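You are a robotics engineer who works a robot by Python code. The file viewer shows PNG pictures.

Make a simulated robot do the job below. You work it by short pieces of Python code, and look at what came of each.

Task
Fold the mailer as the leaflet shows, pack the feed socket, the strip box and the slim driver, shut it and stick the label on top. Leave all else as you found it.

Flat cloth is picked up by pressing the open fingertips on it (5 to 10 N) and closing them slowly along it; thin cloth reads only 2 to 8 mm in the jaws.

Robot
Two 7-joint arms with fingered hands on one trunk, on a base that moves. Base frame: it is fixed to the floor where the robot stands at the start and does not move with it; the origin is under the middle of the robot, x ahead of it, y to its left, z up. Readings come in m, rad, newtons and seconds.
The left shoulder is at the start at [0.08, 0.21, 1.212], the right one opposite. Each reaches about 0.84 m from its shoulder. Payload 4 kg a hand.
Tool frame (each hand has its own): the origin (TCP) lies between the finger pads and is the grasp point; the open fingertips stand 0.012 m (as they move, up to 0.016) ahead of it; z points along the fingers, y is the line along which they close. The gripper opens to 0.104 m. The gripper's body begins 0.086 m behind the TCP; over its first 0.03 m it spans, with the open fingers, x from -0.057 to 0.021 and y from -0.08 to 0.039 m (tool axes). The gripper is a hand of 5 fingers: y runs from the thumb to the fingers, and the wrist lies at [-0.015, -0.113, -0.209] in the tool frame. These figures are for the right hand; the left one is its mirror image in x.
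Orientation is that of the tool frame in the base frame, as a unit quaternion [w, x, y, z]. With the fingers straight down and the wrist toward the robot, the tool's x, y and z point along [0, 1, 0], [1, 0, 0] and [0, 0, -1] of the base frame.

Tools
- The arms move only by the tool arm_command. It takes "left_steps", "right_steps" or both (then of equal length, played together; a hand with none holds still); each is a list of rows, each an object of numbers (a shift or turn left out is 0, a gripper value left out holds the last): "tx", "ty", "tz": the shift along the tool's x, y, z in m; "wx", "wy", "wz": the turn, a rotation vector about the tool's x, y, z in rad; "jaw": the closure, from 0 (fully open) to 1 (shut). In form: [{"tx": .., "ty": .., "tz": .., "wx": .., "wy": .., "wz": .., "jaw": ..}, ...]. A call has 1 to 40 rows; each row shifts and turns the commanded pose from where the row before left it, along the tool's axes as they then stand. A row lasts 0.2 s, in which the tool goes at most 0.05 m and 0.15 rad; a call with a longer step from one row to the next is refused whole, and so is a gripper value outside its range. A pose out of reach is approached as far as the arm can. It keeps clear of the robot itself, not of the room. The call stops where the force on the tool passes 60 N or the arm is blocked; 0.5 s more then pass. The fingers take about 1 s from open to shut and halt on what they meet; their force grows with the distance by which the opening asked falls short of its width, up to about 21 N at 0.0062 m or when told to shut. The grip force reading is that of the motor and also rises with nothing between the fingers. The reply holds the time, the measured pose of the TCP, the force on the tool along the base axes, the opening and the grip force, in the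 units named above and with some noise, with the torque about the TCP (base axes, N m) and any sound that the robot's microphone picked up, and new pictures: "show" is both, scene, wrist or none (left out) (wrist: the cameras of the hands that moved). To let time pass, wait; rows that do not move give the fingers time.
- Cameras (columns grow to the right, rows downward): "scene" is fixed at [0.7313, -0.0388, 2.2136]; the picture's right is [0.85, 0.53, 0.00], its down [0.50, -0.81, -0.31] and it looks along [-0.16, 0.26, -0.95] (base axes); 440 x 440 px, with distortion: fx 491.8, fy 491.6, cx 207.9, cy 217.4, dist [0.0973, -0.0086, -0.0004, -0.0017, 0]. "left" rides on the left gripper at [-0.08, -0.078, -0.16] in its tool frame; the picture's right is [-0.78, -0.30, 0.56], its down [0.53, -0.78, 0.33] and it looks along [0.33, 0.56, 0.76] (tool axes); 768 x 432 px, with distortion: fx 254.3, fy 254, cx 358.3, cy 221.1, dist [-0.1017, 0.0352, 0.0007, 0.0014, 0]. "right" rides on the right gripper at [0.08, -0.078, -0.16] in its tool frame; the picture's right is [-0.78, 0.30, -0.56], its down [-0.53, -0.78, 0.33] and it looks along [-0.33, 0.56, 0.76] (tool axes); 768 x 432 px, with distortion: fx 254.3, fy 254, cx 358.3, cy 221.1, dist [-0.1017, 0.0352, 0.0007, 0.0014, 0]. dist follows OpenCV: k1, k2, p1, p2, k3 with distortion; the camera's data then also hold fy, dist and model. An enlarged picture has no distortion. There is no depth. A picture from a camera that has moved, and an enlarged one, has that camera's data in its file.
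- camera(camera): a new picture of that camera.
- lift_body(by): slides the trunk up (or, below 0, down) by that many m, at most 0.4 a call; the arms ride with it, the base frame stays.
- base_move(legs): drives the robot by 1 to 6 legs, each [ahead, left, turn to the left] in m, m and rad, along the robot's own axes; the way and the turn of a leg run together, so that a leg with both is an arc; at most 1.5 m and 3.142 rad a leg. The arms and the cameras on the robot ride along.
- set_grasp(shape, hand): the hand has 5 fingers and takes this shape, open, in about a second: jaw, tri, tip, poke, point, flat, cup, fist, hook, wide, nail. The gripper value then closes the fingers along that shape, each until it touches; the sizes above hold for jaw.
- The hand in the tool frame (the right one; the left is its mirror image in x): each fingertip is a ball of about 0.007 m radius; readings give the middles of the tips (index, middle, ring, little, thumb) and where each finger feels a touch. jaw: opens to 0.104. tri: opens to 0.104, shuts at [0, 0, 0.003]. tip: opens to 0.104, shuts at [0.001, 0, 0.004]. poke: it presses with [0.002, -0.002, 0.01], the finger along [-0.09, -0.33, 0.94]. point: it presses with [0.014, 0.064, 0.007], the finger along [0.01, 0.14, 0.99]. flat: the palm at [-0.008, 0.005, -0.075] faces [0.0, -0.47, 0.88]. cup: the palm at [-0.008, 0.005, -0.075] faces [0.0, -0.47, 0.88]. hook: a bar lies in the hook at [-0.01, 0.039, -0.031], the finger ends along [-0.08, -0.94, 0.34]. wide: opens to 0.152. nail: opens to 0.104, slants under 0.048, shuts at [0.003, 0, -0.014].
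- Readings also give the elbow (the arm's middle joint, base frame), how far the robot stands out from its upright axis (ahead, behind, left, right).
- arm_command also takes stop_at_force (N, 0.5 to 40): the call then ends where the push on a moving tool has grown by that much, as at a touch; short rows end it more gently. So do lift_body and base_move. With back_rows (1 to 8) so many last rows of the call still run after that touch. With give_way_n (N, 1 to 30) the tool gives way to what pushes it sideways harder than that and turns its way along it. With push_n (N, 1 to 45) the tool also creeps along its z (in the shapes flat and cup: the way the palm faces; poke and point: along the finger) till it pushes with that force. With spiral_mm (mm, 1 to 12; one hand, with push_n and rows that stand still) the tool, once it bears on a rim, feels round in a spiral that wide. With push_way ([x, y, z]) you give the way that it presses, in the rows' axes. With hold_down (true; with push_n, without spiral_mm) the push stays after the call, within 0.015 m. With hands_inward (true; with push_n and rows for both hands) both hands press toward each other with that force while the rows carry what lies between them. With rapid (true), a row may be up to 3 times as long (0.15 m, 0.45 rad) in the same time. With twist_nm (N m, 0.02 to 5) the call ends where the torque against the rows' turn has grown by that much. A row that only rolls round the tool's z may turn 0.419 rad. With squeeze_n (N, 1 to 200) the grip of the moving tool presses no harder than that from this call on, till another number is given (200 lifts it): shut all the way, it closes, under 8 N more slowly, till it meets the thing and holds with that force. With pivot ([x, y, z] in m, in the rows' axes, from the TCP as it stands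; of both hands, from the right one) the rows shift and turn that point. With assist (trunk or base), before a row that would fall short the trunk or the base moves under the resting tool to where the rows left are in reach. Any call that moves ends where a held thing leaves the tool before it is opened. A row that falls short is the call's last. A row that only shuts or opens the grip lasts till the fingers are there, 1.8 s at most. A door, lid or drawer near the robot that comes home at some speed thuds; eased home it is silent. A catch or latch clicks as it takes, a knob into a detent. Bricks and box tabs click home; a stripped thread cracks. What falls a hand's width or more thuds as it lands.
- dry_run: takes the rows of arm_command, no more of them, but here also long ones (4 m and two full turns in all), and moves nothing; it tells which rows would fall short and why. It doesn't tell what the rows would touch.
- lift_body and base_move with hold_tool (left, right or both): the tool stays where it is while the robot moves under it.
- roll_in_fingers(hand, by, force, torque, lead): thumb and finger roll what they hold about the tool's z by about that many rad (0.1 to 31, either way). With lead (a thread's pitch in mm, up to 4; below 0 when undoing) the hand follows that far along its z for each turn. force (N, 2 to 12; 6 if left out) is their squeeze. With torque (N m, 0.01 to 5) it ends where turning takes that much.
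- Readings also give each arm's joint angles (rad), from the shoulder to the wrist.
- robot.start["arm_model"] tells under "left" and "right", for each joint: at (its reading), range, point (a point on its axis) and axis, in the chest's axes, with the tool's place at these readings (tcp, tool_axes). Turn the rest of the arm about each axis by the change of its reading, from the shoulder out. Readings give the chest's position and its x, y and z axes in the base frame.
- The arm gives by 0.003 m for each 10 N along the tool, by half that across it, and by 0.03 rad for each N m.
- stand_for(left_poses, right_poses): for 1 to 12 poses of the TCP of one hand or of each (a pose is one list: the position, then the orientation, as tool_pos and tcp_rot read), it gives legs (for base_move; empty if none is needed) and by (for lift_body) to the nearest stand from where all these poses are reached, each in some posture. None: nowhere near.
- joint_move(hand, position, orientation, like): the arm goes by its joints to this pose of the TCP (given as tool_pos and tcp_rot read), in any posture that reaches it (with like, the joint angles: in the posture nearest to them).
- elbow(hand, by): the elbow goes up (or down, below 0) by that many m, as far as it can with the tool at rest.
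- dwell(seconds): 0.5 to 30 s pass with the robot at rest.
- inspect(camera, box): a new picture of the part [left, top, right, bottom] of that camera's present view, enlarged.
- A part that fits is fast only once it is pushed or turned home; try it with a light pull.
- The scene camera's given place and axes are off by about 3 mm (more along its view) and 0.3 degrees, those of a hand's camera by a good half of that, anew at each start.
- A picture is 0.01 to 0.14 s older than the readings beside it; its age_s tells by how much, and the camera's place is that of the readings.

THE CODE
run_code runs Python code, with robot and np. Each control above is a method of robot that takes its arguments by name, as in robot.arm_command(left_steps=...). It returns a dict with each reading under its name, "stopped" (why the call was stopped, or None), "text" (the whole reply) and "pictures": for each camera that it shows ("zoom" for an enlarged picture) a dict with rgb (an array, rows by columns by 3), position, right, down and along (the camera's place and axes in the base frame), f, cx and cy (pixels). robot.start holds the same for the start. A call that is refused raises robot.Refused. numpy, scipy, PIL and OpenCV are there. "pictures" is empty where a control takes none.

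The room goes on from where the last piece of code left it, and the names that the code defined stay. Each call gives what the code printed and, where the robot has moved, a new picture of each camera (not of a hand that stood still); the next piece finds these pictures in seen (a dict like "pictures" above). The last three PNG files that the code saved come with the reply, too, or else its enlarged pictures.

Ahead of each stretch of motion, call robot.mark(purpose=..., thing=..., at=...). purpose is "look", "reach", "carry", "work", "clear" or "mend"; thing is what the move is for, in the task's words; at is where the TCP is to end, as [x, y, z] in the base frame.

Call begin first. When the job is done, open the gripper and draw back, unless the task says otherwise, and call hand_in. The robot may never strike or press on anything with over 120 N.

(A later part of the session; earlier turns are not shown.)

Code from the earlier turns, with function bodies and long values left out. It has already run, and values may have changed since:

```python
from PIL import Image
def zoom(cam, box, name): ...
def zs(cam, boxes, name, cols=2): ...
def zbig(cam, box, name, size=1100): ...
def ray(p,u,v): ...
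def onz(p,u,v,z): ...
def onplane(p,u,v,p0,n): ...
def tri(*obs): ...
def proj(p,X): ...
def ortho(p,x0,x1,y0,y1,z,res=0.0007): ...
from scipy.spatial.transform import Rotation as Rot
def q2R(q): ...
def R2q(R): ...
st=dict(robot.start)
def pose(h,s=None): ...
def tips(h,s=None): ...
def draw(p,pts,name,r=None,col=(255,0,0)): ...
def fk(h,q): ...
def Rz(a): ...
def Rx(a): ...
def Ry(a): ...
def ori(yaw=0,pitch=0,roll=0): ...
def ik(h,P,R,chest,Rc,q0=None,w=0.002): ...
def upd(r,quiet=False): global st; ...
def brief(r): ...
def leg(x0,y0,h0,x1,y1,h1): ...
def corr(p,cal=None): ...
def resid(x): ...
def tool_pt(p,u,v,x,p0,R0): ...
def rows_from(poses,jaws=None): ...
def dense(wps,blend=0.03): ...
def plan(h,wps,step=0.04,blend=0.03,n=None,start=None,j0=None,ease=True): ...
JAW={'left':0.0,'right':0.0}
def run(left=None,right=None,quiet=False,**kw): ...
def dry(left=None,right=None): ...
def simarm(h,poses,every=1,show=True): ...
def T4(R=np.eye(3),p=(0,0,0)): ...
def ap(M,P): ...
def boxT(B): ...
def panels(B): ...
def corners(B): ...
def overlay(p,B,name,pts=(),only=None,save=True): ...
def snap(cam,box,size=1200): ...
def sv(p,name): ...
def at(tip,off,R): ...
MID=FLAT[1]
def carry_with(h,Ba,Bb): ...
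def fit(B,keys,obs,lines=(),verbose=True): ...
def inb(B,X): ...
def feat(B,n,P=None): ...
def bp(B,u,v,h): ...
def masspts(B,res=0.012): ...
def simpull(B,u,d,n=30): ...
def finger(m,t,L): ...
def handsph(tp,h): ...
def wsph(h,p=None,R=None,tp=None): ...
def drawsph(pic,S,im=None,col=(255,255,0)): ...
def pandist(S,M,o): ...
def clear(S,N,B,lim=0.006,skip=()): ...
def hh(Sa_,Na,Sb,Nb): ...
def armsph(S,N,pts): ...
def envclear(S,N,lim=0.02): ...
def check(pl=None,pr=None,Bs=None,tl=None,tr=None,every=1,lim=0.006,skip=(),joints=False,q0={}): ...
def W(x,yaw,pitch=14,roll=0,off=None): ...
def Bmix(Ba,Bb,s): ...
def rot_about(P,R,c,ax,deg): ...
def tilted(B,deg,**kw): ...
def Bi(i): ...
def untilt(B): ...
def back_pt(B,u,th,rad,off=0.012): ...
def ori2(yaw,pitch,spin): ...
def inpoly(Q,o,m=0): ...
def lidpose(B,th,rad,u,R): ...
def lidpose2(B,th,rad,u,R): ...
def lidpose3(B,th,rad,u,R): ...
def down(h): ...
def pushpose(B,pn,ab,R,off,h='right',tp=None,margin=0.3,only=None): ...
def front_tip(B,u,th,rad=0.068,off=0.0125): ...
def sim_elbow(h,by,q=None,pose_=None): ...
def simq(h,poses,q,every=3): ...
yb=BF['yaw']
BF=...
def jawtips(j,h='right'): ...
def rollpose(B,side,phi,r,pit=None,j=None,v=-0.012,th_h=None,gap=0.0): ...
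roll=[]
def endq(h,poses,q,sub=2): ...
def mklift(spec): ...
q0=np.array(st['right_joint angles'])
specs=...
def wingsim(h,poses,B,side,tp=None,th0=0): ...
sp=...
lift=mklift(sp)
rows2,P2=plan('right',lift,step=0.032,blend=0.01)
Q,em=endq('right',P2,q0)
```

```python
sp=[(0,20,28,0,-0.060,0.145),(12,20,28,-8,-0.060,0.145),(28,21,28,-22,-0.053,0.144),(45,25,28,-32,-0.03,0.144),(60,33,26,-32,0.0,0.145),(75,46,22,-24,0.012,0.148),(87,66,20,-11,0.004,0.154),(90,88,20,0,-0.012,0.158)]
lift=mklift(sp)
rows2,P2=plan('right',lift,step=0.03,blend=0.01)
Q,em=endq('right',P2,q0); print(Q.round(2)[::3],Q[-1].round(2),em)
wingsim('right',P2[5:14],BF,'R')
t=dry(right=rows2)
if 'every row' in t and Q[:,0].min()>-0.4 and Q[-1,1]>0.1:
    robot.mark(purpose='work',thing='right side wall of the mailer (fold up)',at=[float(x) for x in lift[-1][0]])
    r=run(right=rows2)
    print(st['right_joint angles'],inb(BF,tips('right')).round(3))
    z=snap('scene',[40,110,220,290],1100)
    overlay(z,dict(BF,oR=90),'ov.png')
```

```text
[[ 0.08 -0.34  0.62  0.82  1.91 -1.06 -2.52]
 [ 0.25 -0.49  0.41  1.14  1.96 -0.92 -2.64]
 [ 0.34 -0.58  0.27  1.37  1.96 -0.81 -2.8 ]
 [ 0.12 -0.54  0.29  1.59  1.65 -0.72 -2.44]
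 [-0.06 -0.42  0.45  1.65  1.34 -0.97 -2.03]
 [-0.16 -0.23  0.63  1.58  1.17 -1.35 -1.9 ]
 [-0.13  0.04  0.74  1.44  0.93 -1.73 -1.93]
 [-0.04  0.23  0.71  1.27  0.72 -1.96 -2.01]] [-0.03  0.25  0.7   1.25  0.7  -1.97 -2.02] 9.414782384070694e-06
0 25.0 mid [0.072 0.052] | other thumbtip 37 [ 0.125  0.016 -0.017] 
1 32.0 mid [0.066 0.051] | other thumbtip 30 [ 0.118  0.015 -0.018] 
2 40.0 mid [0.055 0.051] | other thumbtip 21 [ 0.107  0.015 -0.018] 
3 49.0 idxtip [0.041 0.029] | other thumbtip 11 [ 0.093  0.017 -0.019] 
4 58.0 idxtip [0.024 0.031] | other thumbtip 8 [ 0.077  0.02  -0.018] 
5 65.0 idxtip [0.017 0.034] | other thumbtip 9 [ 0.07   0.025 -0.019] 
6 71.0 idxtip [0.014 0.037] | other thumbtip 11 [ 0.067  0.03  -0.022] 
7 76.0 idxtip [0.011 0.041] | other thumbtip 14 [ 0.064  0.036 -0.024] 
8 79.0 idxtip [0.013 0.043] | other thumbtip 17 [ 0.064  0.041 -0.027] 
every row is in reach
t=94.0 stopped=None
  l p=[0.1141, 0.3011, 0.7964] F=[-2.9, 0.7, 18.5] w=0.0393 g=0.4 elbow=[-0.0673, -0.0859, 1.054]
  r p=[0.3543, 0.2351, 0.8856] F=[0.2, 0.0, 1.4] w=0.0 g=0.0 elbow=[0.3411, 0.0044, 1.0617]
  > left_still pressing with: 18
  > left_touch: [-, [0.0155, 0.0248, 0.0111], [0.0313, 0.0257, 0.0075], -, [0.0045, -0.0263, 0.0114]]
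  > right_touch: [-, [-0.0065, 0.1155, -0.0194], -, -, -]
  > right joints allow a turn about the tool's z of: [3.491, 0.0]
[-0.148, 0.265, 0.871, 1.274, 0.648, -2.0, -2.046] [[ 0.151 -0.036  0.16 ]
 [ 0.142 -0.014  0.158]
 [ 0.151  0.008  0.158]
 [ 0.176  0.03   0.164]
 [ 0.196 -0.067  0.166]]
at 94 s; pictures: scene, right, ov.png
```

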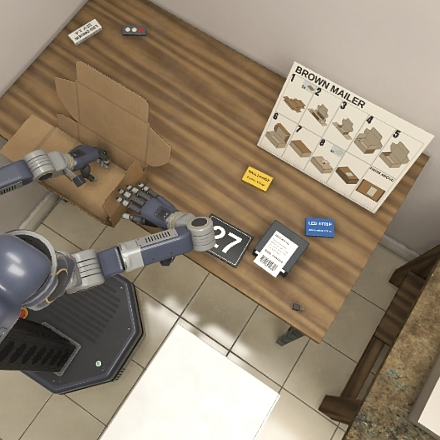

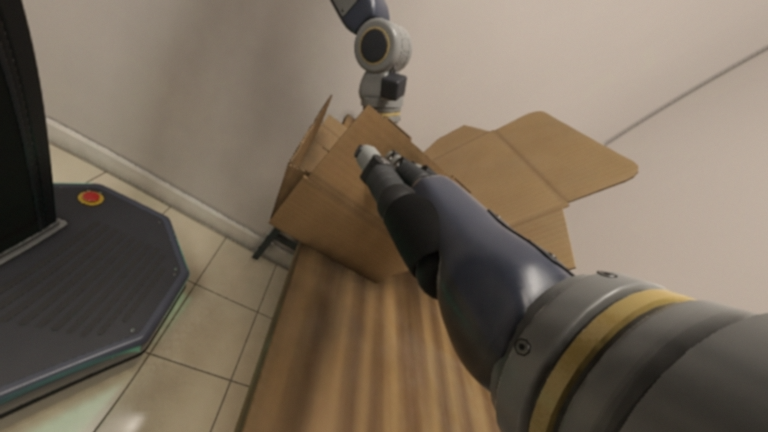

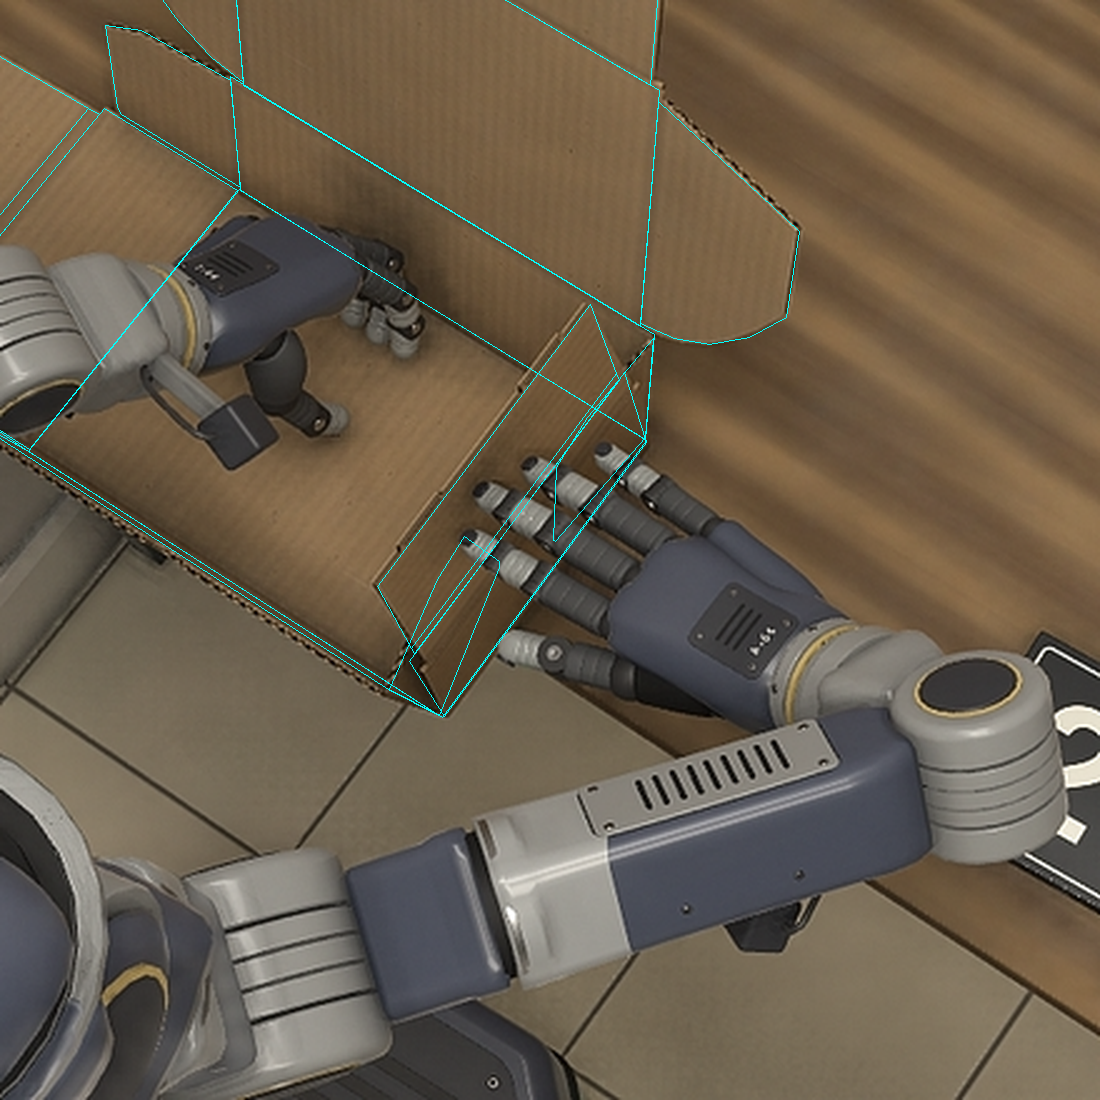

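```python
robot.mark(purpose='work',thing='right side wall of the mailer (roll inner panel over)',at=[0.248,0.252,0.829])
r=upd(robot.set_grasp(shape='jaw',hand='right')); JAW['right']=0.0
print(inb(BF,tips('right')).round(3))
z=snap('scene',[40,110,220,290],1100)
zr=snap('right',[200,20,520,300],1100)
overlay(z,dict(BF,oR=73),'ov.png',only=['oR','bR','iR']);overlay(zr,dict(BF,oR=73),'ov2.png',only=['oR','bR','iR','front','eFR'])
```

```text
t=94.9 stopped=None
  l p=[0.1141, 0.3011, 0.7964] F=[-2.1, 0.9, 19.1] w=0.0393 g=0.1 elbow=[-0.0673, -0.0859, 1.054]
  r p=[0.3541, 0.2349, 0.8855] F=[1.9, -0.5, -0.9] w=0.097 g=0.0 elbow=[0.3411, 0.0044, 1.0617]
  > left_still pressing with: 18
  > left_touch: [-, [0.0148, 0.0242, 0.0111], [0.0308, 0.026, 0.0088], -, [0.0057, -0.0262, 0.0117]]
  > right_touch: [-, [-0.0109, 0.0757, -0.0105], -, -, -]
[[ 0.176 -0.031  0.122]
 [ 0.173 -0.014  0.121]
 [ 0.173  0.003  0.128]
 [ 0.186  0.018  0.142]
 [ 0.279 -0.04   0.082]]
at 95 s; pictures: scene, right, ov.png, ov2.png
```

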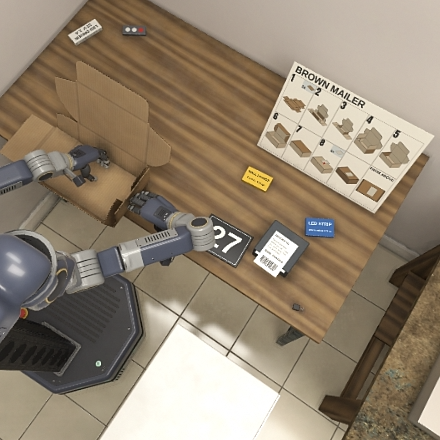

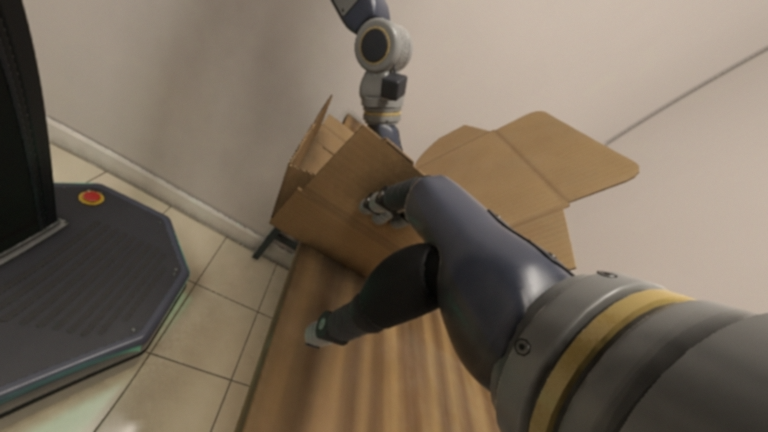

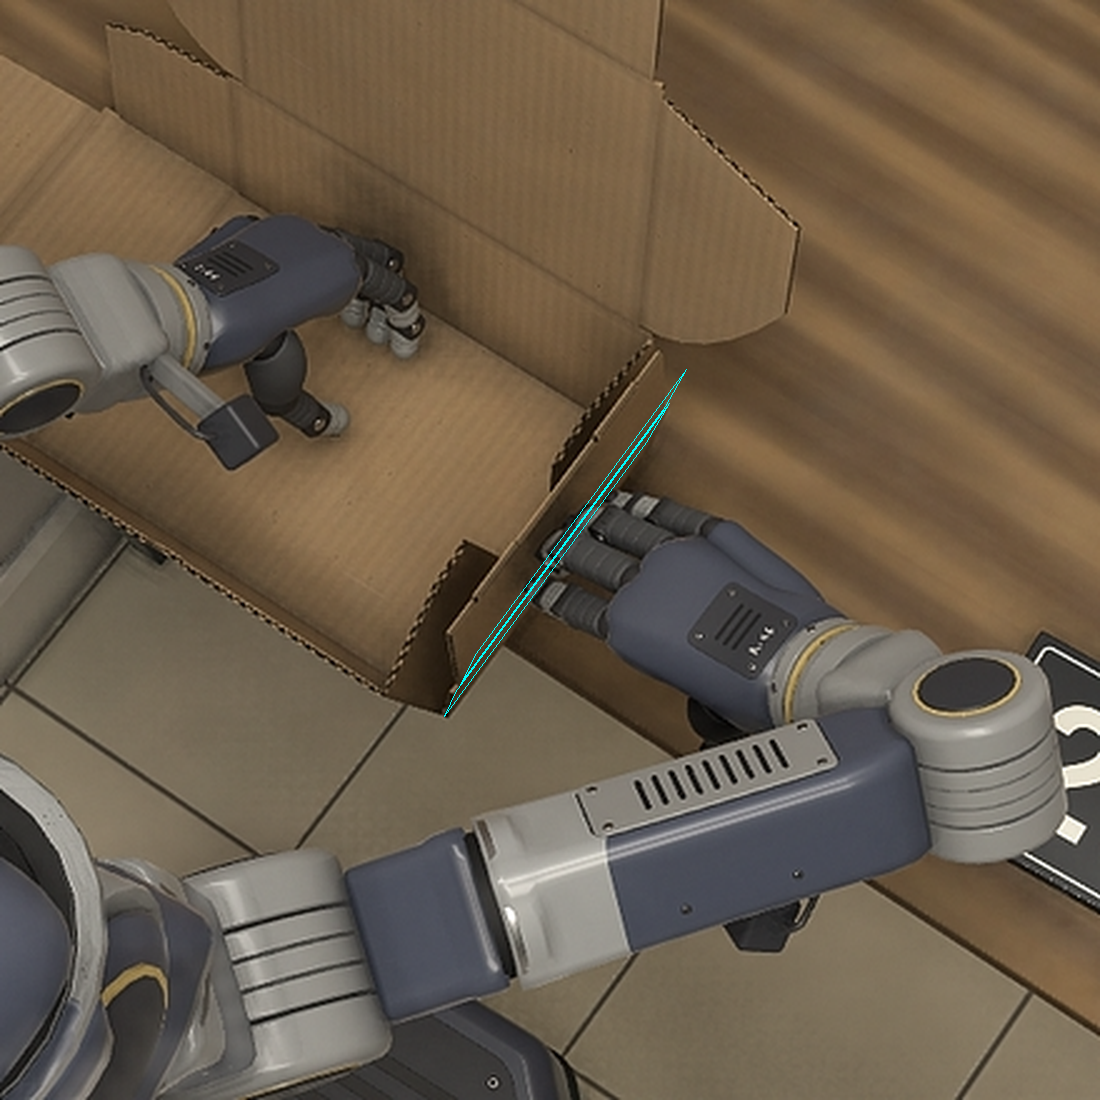

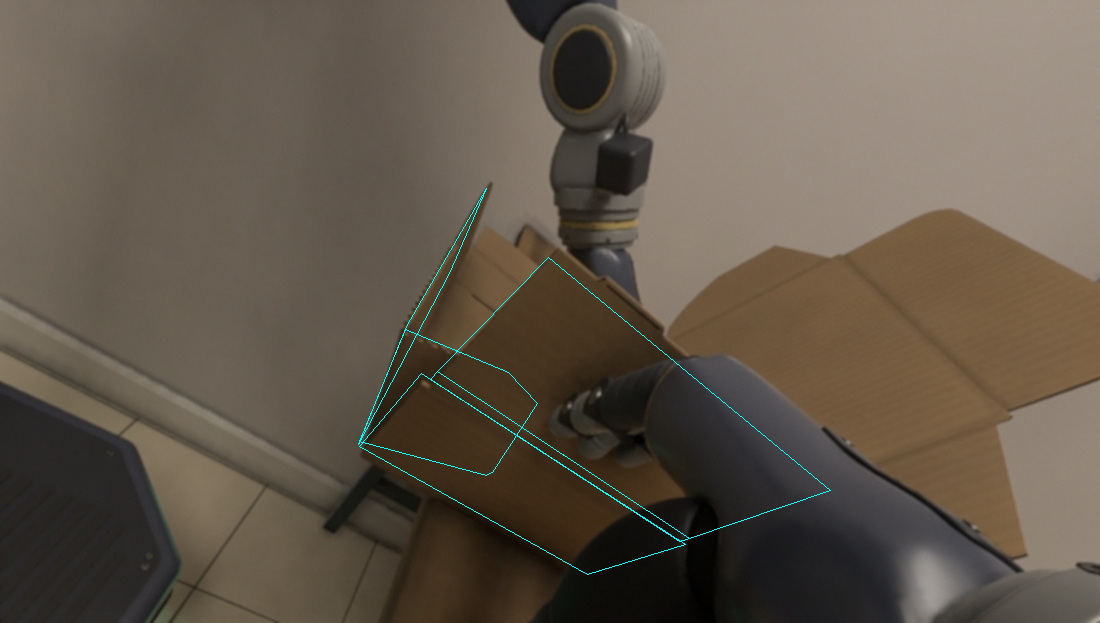

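```python
rows3,P3=plan('right',roll[:5],step=0.02,blend=0.008)
Q,em=endq('right',P3,np.array(st['right_joint angles'])); print(len(rows3),Q.round(2)[::3],Q[-1].round(2),em)
t=dry(right=rows3)
if 'every row' in t:
    r=run(right=rows3)
    print(st['right_joint angles'],inb(BF,tips('right')).round(3))
    z=snap('scene',[60,140,190,270],1000)
    zr=snap('right',[200,20,520,300],1100)
    B=dict(BF,oR=90,bR=47,iR=48)
    overlay(z,B,'ov.png',only=['oR','bR','iR']);overlay(zr,B,'ov2.png',only=['oR','bR','iR'])
```

```text
10 [[-0.11  0.27  0.81  1.26  0.68 -1.99 -2.03]
 [-0.12  0.29  0.74  1.18  0.82 -1.97 -1.98]
 [-0.25  0.24  0.74  1.13  0.94 -1.85 -1.96]
 [-0.31  0.23  0.72  1.09  0.94 -1.74 -1.98]] [-0.31  0.23  0.72  1.09  0.94 -1.74 -1.98] 1.2328914193046635e-05
every row is in reach
t=99.5 stopped=None
  l p=[0.1141, 0.3008, 0.7964] F=[-1.3, 2.5, 18.4] w=0.0393 g=0.0 elbow=[-0.0653, -0.0851, 1.0544]
  r p=[0.2363, 0.2534, 0.873] F=[3.2, -0.2, 10.5] w=0.0601 g=0.0 elbow=[0.3324, -0.0046, 1.0587]
  > left_still pressing with: 18
  > left_touch: [-, [0.0147, 0.0255, 0.0107], [0.0316, 0.0272, 0.0074], -, [0.0047, -0.027, 0.0104]]
  > right_touch: [[0.0102, 0.0385, 0.0105], [-0.0095, 0.0394, 0.011], -, -, -]
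  > right joints allow a turn about the tool's z of: [4.363, -1.396]
[-0.365, 0.239, 0.815, 1.1, 0.93, -1.78, -1.991] [[ 0.084 -0.017  0.107]
 [ 0.08  -0.     0.11 ]
 [ 0.084  0.017  0.111]
 [ 0.091  0.031  0.12 ]
 [ 0.145 -0.01   0.069]]
at 100 s; pictures: scene, right, ov.png, ov2.png
```

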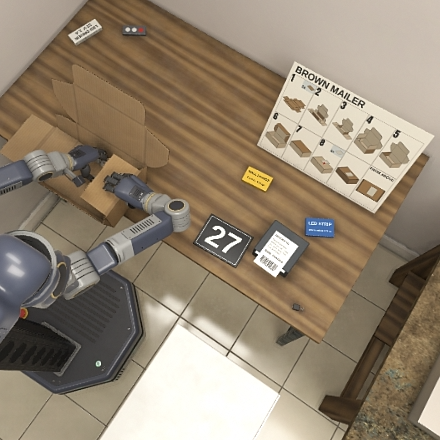

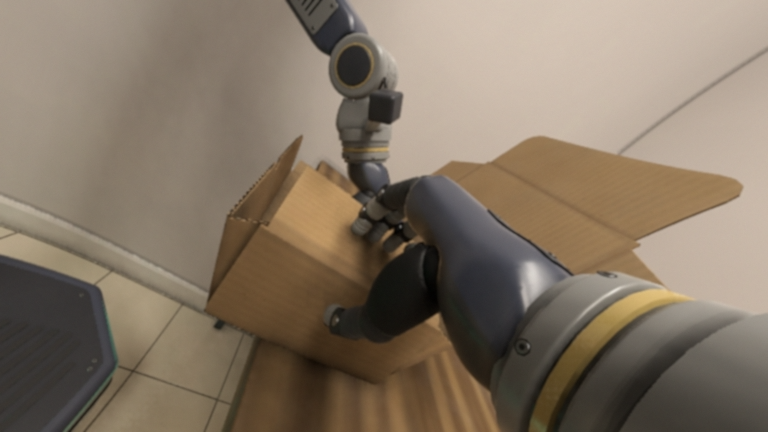

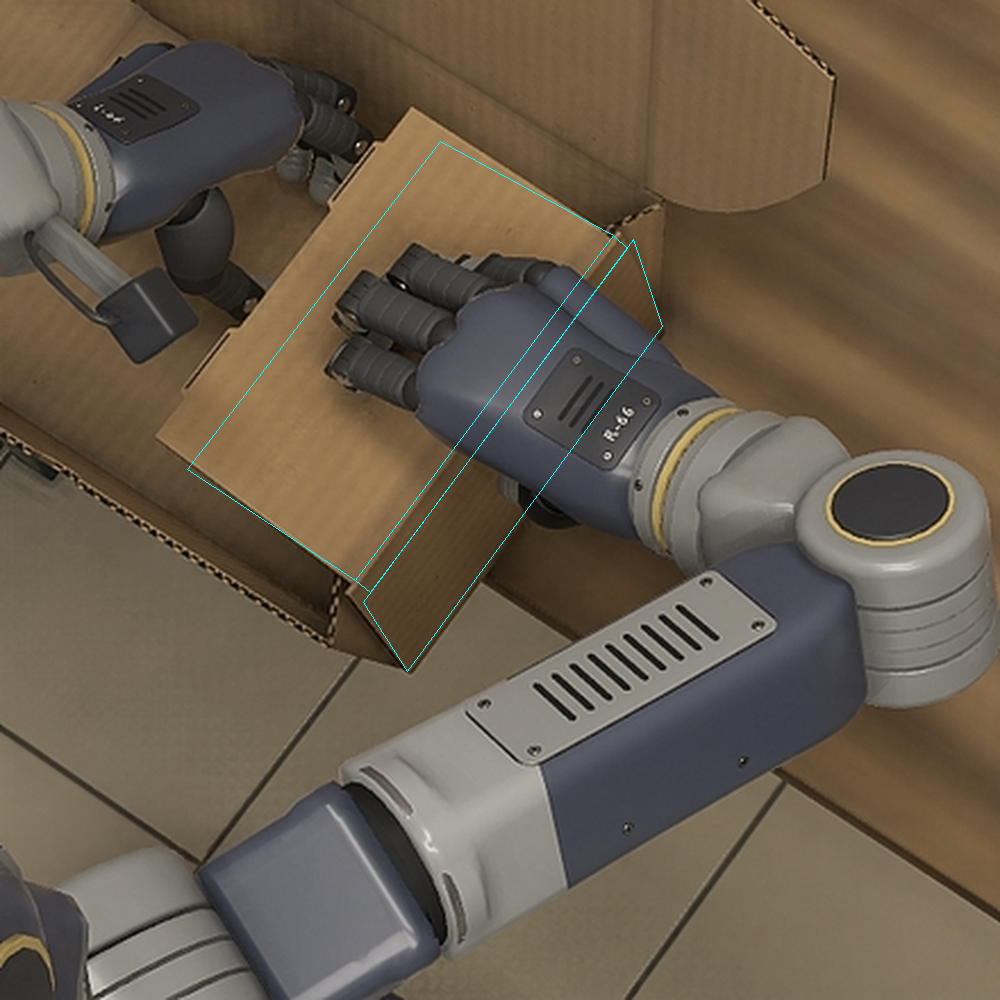

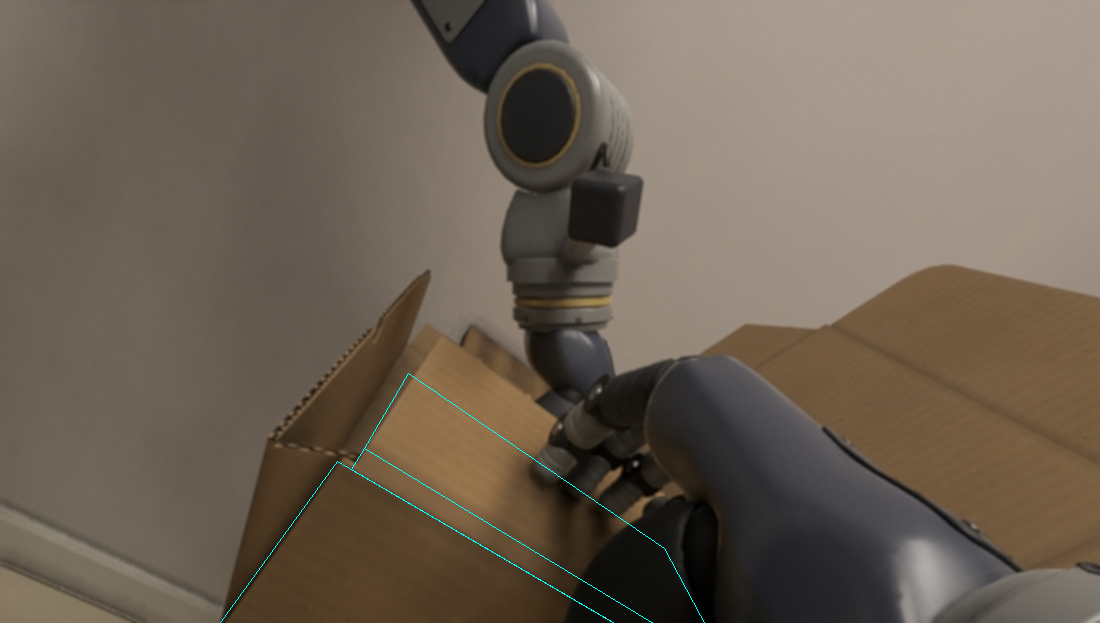

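```python
z2=snap('scene',[95,200,125,230],800)
zr2=snap('right',[215,150,335,270],900)
sv(z2,'a.png');sv(zr2,'b.png')
pl=robot.camera(camera='left')['pictures']['left']; sv(pl,'c.png')
B=fit(dict(BF,oR=92,bR=45,iR=35),['oR','bR','iR'],[(z,'RtipFar.o',414,108),(z,'RtipNear.o',157,437),(zr,'RtipNear.o',440,333),(zr,'RshNear.o',343,466)])
```

```text
{'oR': 94.7022, 'bR': 72.5245, 'iR': 2.0734} res mm [ 0.2 -0.1  0.1  1.  -0.9 -0.9 -0.4 -3.6]
at 100 s; pictures: a.png, b.png, c.png
```

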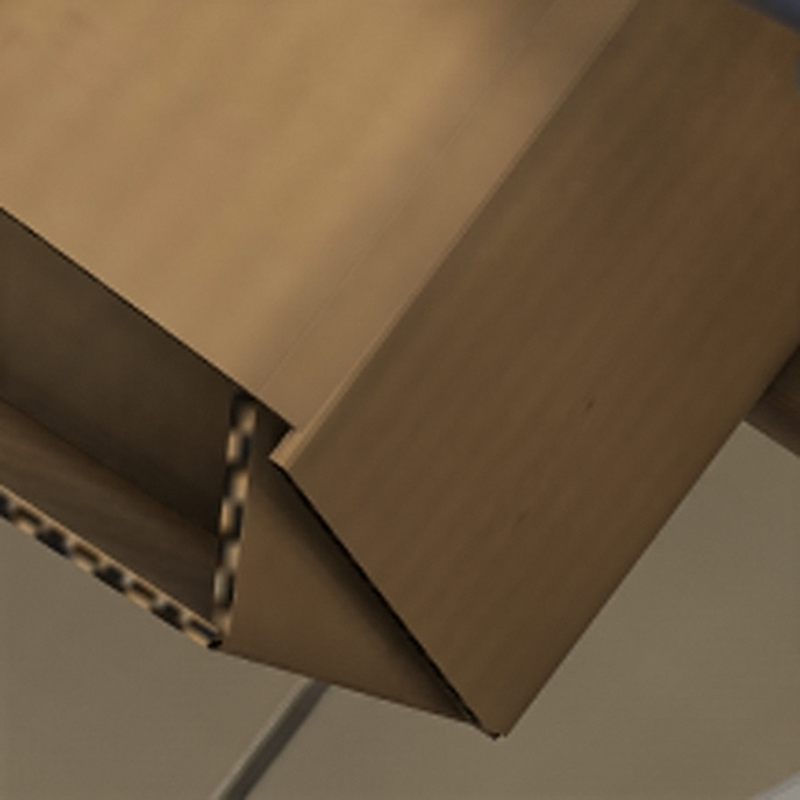

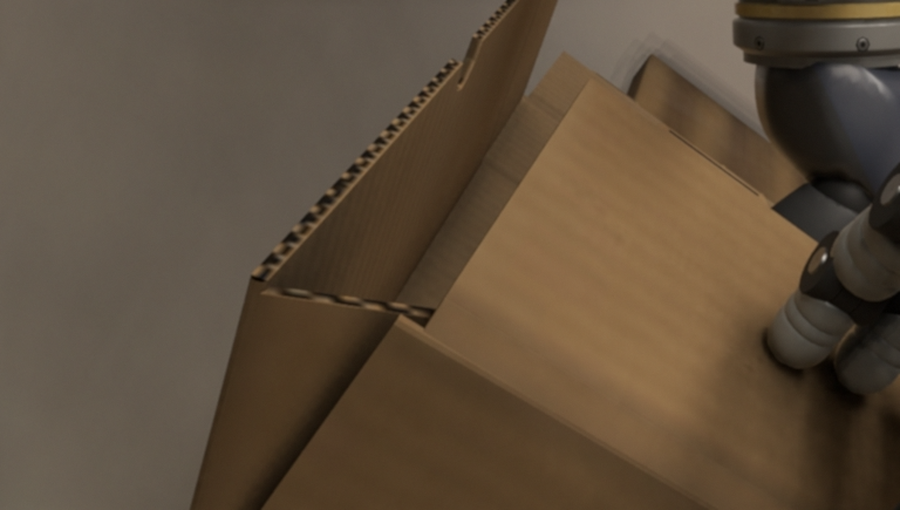

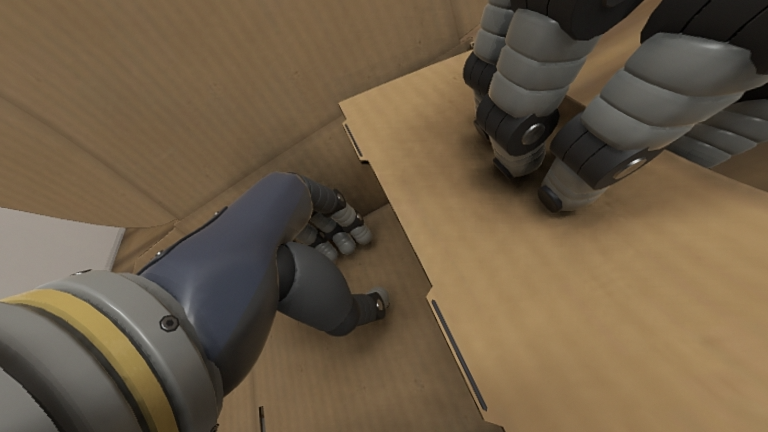

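```python
z3=snap('scene',[130,150,170,190],900); sv(z3,'a.png')
zl=snap('left',[380,0,620,160],1100); sv(zl,'b.png')
B=fit(dict(B),['oR','bR','iR','back','front'],[(z,'RtipFar.o',414,108),(z,'RtipNear.o',157,437),(zr,'RtipNear.o',440,333),(zr2,'RshNear.o',397,322),(z2,'RshNear.o',287,467),(z,'flapR.m',835,75),(z2,'frontR.m',216,645),(zr2,'frontR.m',256,277)])
im=overlay(z3,B,'c.png')
r=upd(robot.dwell(seconds=0.5))
```

```text
{'oR': 95.4251, 'bR': 97.6354, 'iR': -26.068, 'back': 76.0605, 'front': 78.8858} res mm [-0.1 -0.2 -0.1  0.9 -0.9 -0.8 -1.2 -2.1  0.6 -0.4  1.3  1.   1.  -1.  -1.4 -0.4]
t=100.4 stopped=None
  l p=[0.114, 0.3007, 0.7964] F=[-0.5, 1.9, 17.4] w=0.0393 g=0.6 elbow=[-0.0653, -0.0851, 1.0544]
  r p=[0.2353, 0.2531, 0.8723] F=[2.8, -0.5, 12.8] w=0.06 g=0.0 elbow=[0.3324, -0.0046, 1.0587]
  > left_mean force: [-1.55, 1.84, 17.37]
  > left_still pressing with: 18
  > left_touch: [-, [0.0146, 0.0251, 0.0111], [0.0305, 0.0266, 0.008], -, [0.0051, -0.0258, 0.0111]]
  > right_mean force: [2.12, -0.64, 12.46]
  > right_touch: [[0.0057, 0.0342, 0.01], [-0.0089, 0.038, 0.0126], -, -, -]
at 100 s; pictures: scene, a.png, b.png, c.png
```

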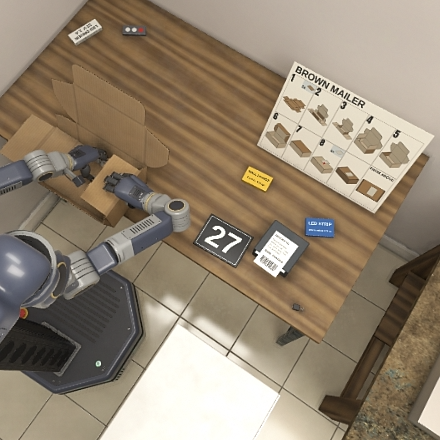

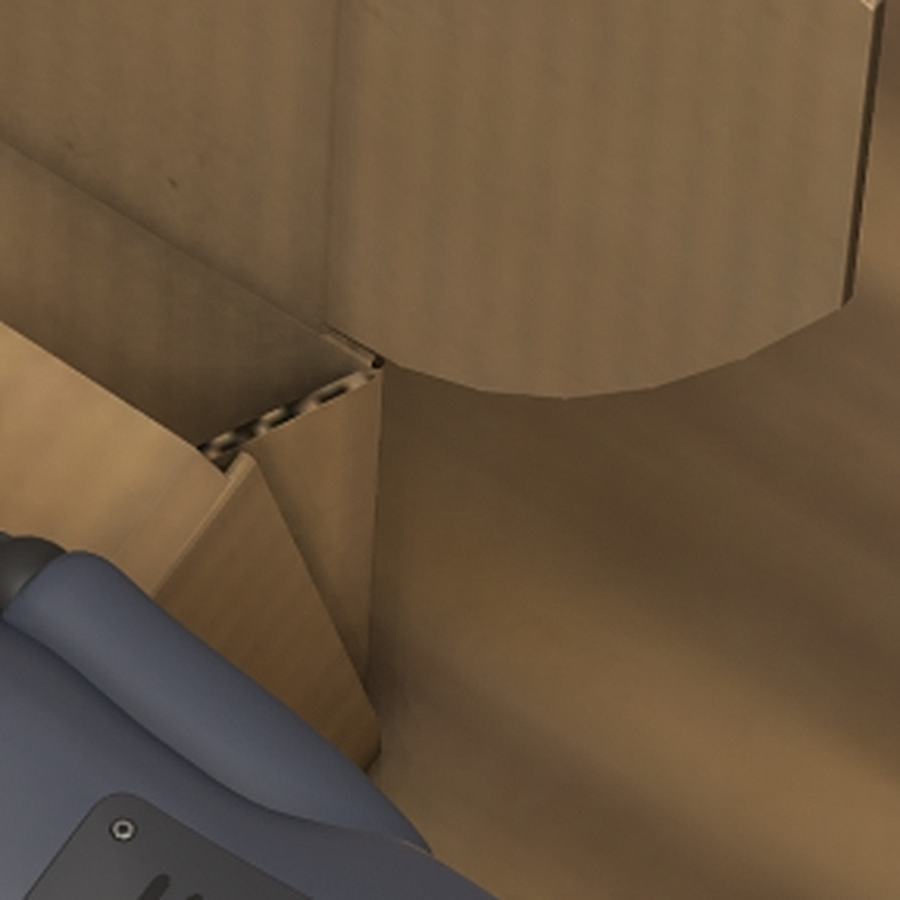

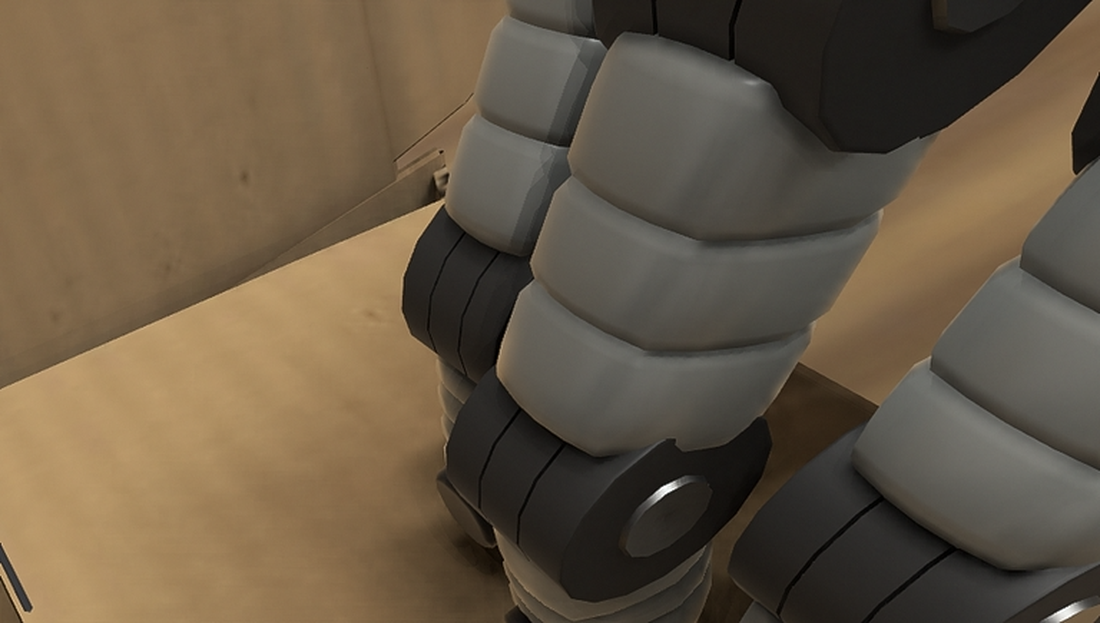

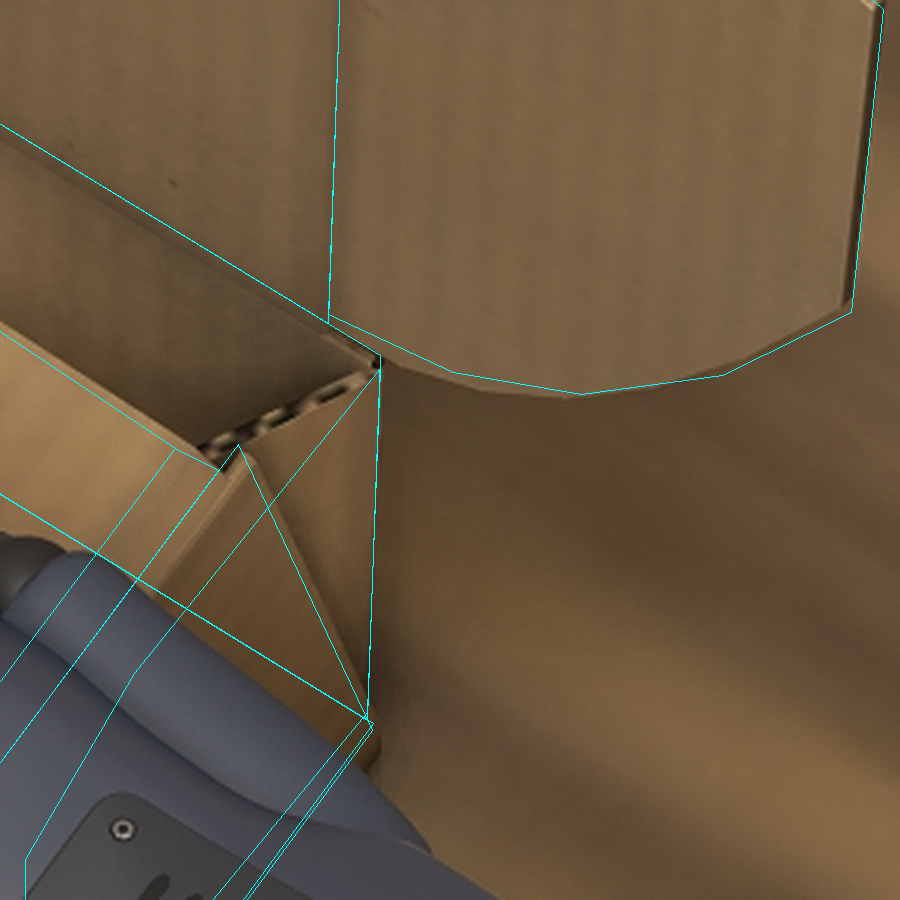

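```python
zl=snap('left',[260,140,420,280],900); sv(zl,'a.png')
z4=snap('scene',[85,135,120,170],900); sv(z4,'b.png')
S,N=wsph('left')
for bk in (73,76,82,90): print(bk,clear(S,N,dict(BF,back=bk),0.01,skip=('base',)))
z5=snap('scene',[60,140,190,270],1000)
print(np.abs(z5['rgb'].astype(int)-z['rgb'].astype(int))[40:110,800:860].mean())
Image.fromarray(np.hstack([z['rgb'][0:300,600:900],z5['rgb'][0:300,600:900]])).resize((1200,600)).save('c.png')
```

```text
73 back/mid(in)2 back/midtip(in)5 back/ring(in)5 back/ringtip(in)7
76 back/mid(in)-0 back/midtip(in)5 back/ring(in)3 back/ringtip(in)6
82 back/idx(in)5 back/idxtip(in)8 back/mid(in)-5 back/midtip(in)3 back/ring(in)-1 back/ringtip(in)4
90 back/idx(in)-1 back/idxtip(in)5 back/mid(in)-10 back/midtip(in)1 back/ring(in)-7 back/ringtip(in)2 back/lit(in)5 back/littip(in)6
1.3353174603174602
at 100 s; pictures: a.png, b.png, c.png
```

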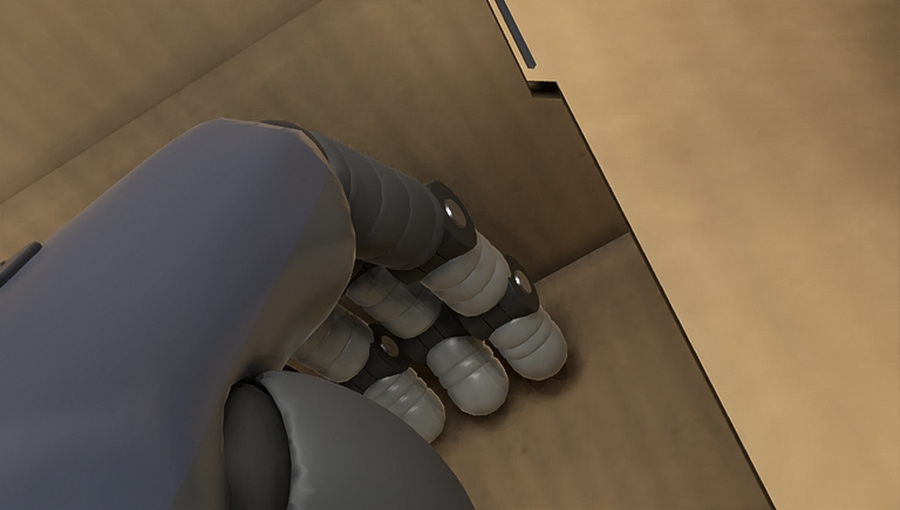

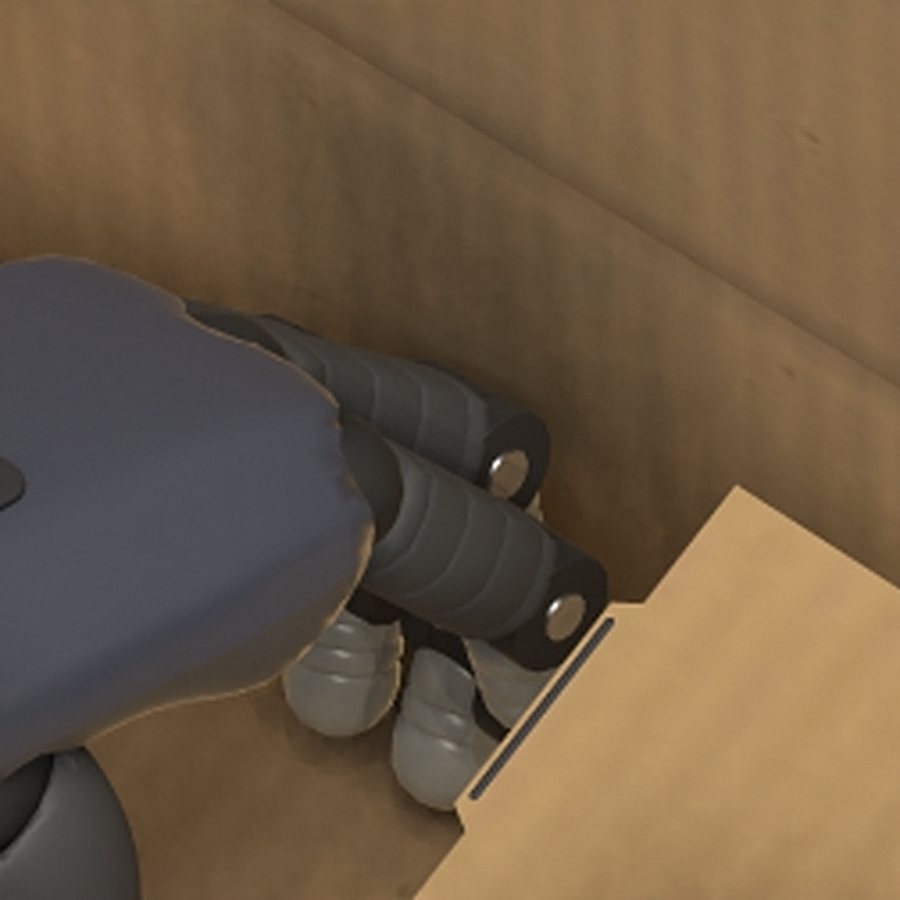

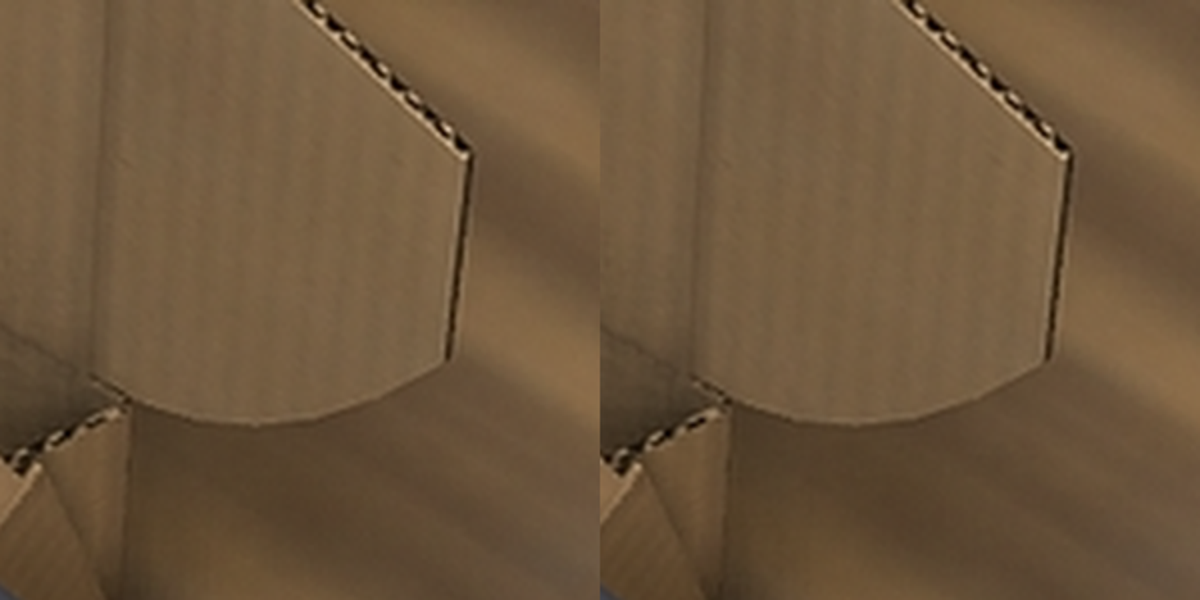

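```python
p,R=pose('left'); dv=boxT(BF)[:3,1]*-0.019
d=R.T@dv
rowsL=[dict(tx=float(d[0]*f),ty=float(d[1]*f),tz=float(d[2]*f)) for f in (0.3,0.4,0.3)]+[{}]
robot.mark(purpose='mend',thing='mailer base (hold it clear of the back wall)',at=[float(x) for x in p+dv])
r=run(left=rowsL,push_n=18,push_way=down('left'),hold_down=True)
print(inb(BF,tips('left')).round(3))
z=snap('scene',[60,140,190,270],1000)
overlay(z,dict(B,bR=72,iR=2),'ov.png')
```

```text
t=101.7 stopped=None
  l p=[0.1137, 0.2847, 0.7969] F=[-0.1, 7.7, 15.7] w=0.0415 g=0.4 elbow=[-0.0781, -0.0974, 1.0555]
  r p=[0.2356, 0.2527, 0.8733] F=[-0.1, -2.2, 13.3] w=0.0586 g=0.0 elbow=[0.3324, -0.0046, 1.0587]
  > left_still pressing with: 18
  > left_touch: [-, [0.0154, 0.0338, 0.0124], -, -, [0.0051, -0.0234, 0.0113]]
  > right_touch: [-, [-0.0104, 0.0378, 0.0118], -, -, -]
  > left joints allow a turn about the tool's z of: [0.0, -2.793]
[[-0.     0.045  0.013]
 [-0.017  0.053  0.01 ]
 [-0.034  0.047  0.01 ]
 [-0.05   0.049  0.02 ]
 [-0.007 -0.004  0.01 ]]
at 102 s; pictures: scene, left, ov.png
```

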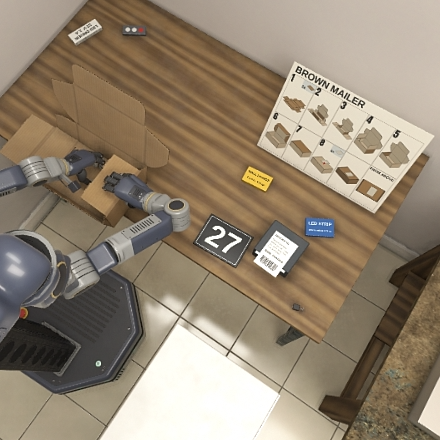

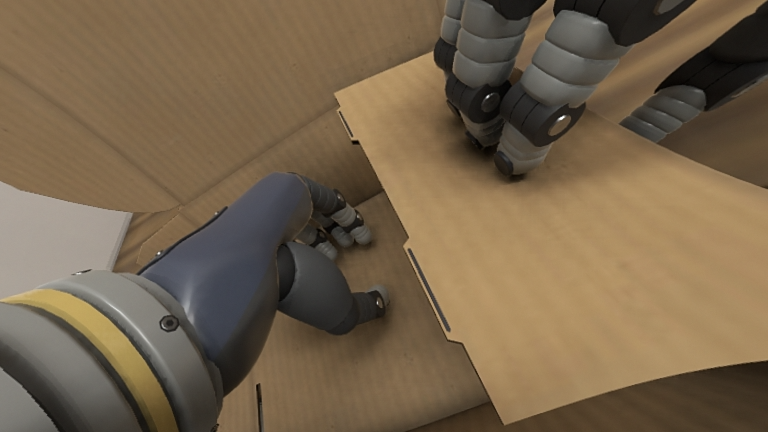

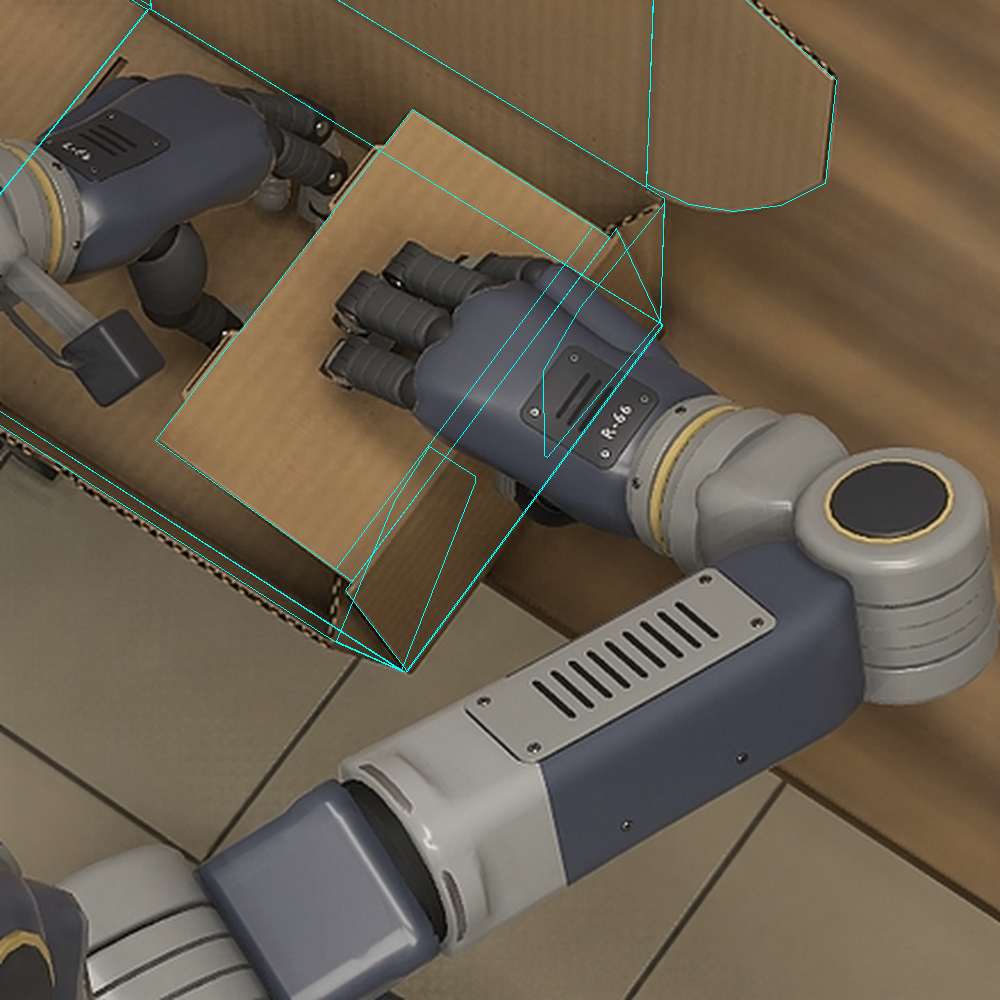

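```python
CMD={'right':roll[4][:2]}
pc,Rr=CMD['right']
tgt=pc+boxT(BF)[:3,:3]@np.array([0.015,0,0.023])
rowsR,PR=plan('right',[(tgt,Rr)],n=4,start=CMD['right'])
robot.mark(purpose='mend',thing='right side wall of the mailer (let the ears spring back)',at=[float(x) for x in tgt])
r=run(right=rowsR+[{}]*2); CMD['right']=(tgt,Rr)
print(inb(BF,tips('right')).round(3))
z=snap('scene',[60,140,190,270],1000)
zr=snap('right',[180,100,440,330],1000)
sv(z,'a.png');sv(zr,'b.png')
```

```text
t=103.2 stopped=None
  l p=[0.1137, 0.285, 0.7969] F=[0.0, 7.1, 17.1] w=0.0423 g=0.7 elbow=[-0.0781, -0.1011, 1.0565]
  r p=[0.2519, 0.2517, 0.8909] F=[-0.6, 0.5, 0.2] w=0.0586 g=0.1 elbow=[0.3323, -0.0103, 1.0576]
  > left_mean force: [-0.37, 6.32, 17.07]
  > left_still pressing with: 18
  > left_touch: [-, [0.0146, 0.0337, 0.0124], -, -, [0.0056, -0.0253, 0.0115]]
  > right_mean force: [0.5, -0.03, 1.11]
  > right_touch: [[0.0094, 0.039, 0.011], -, -, -, -]
  > right joints allow a turn about the tool's z of: [3.491, -1.745]
[[ 0.097 -0.018  0.125]
 [ 0.098 -0.002  0.125]
 [ 0.099  0.016  0.128]
 [ 0.106  0.03   0.137]
 [ 0.161 -0.012  0.087]]
at 103 s; pictures: scene, right, a.png, b.png
```

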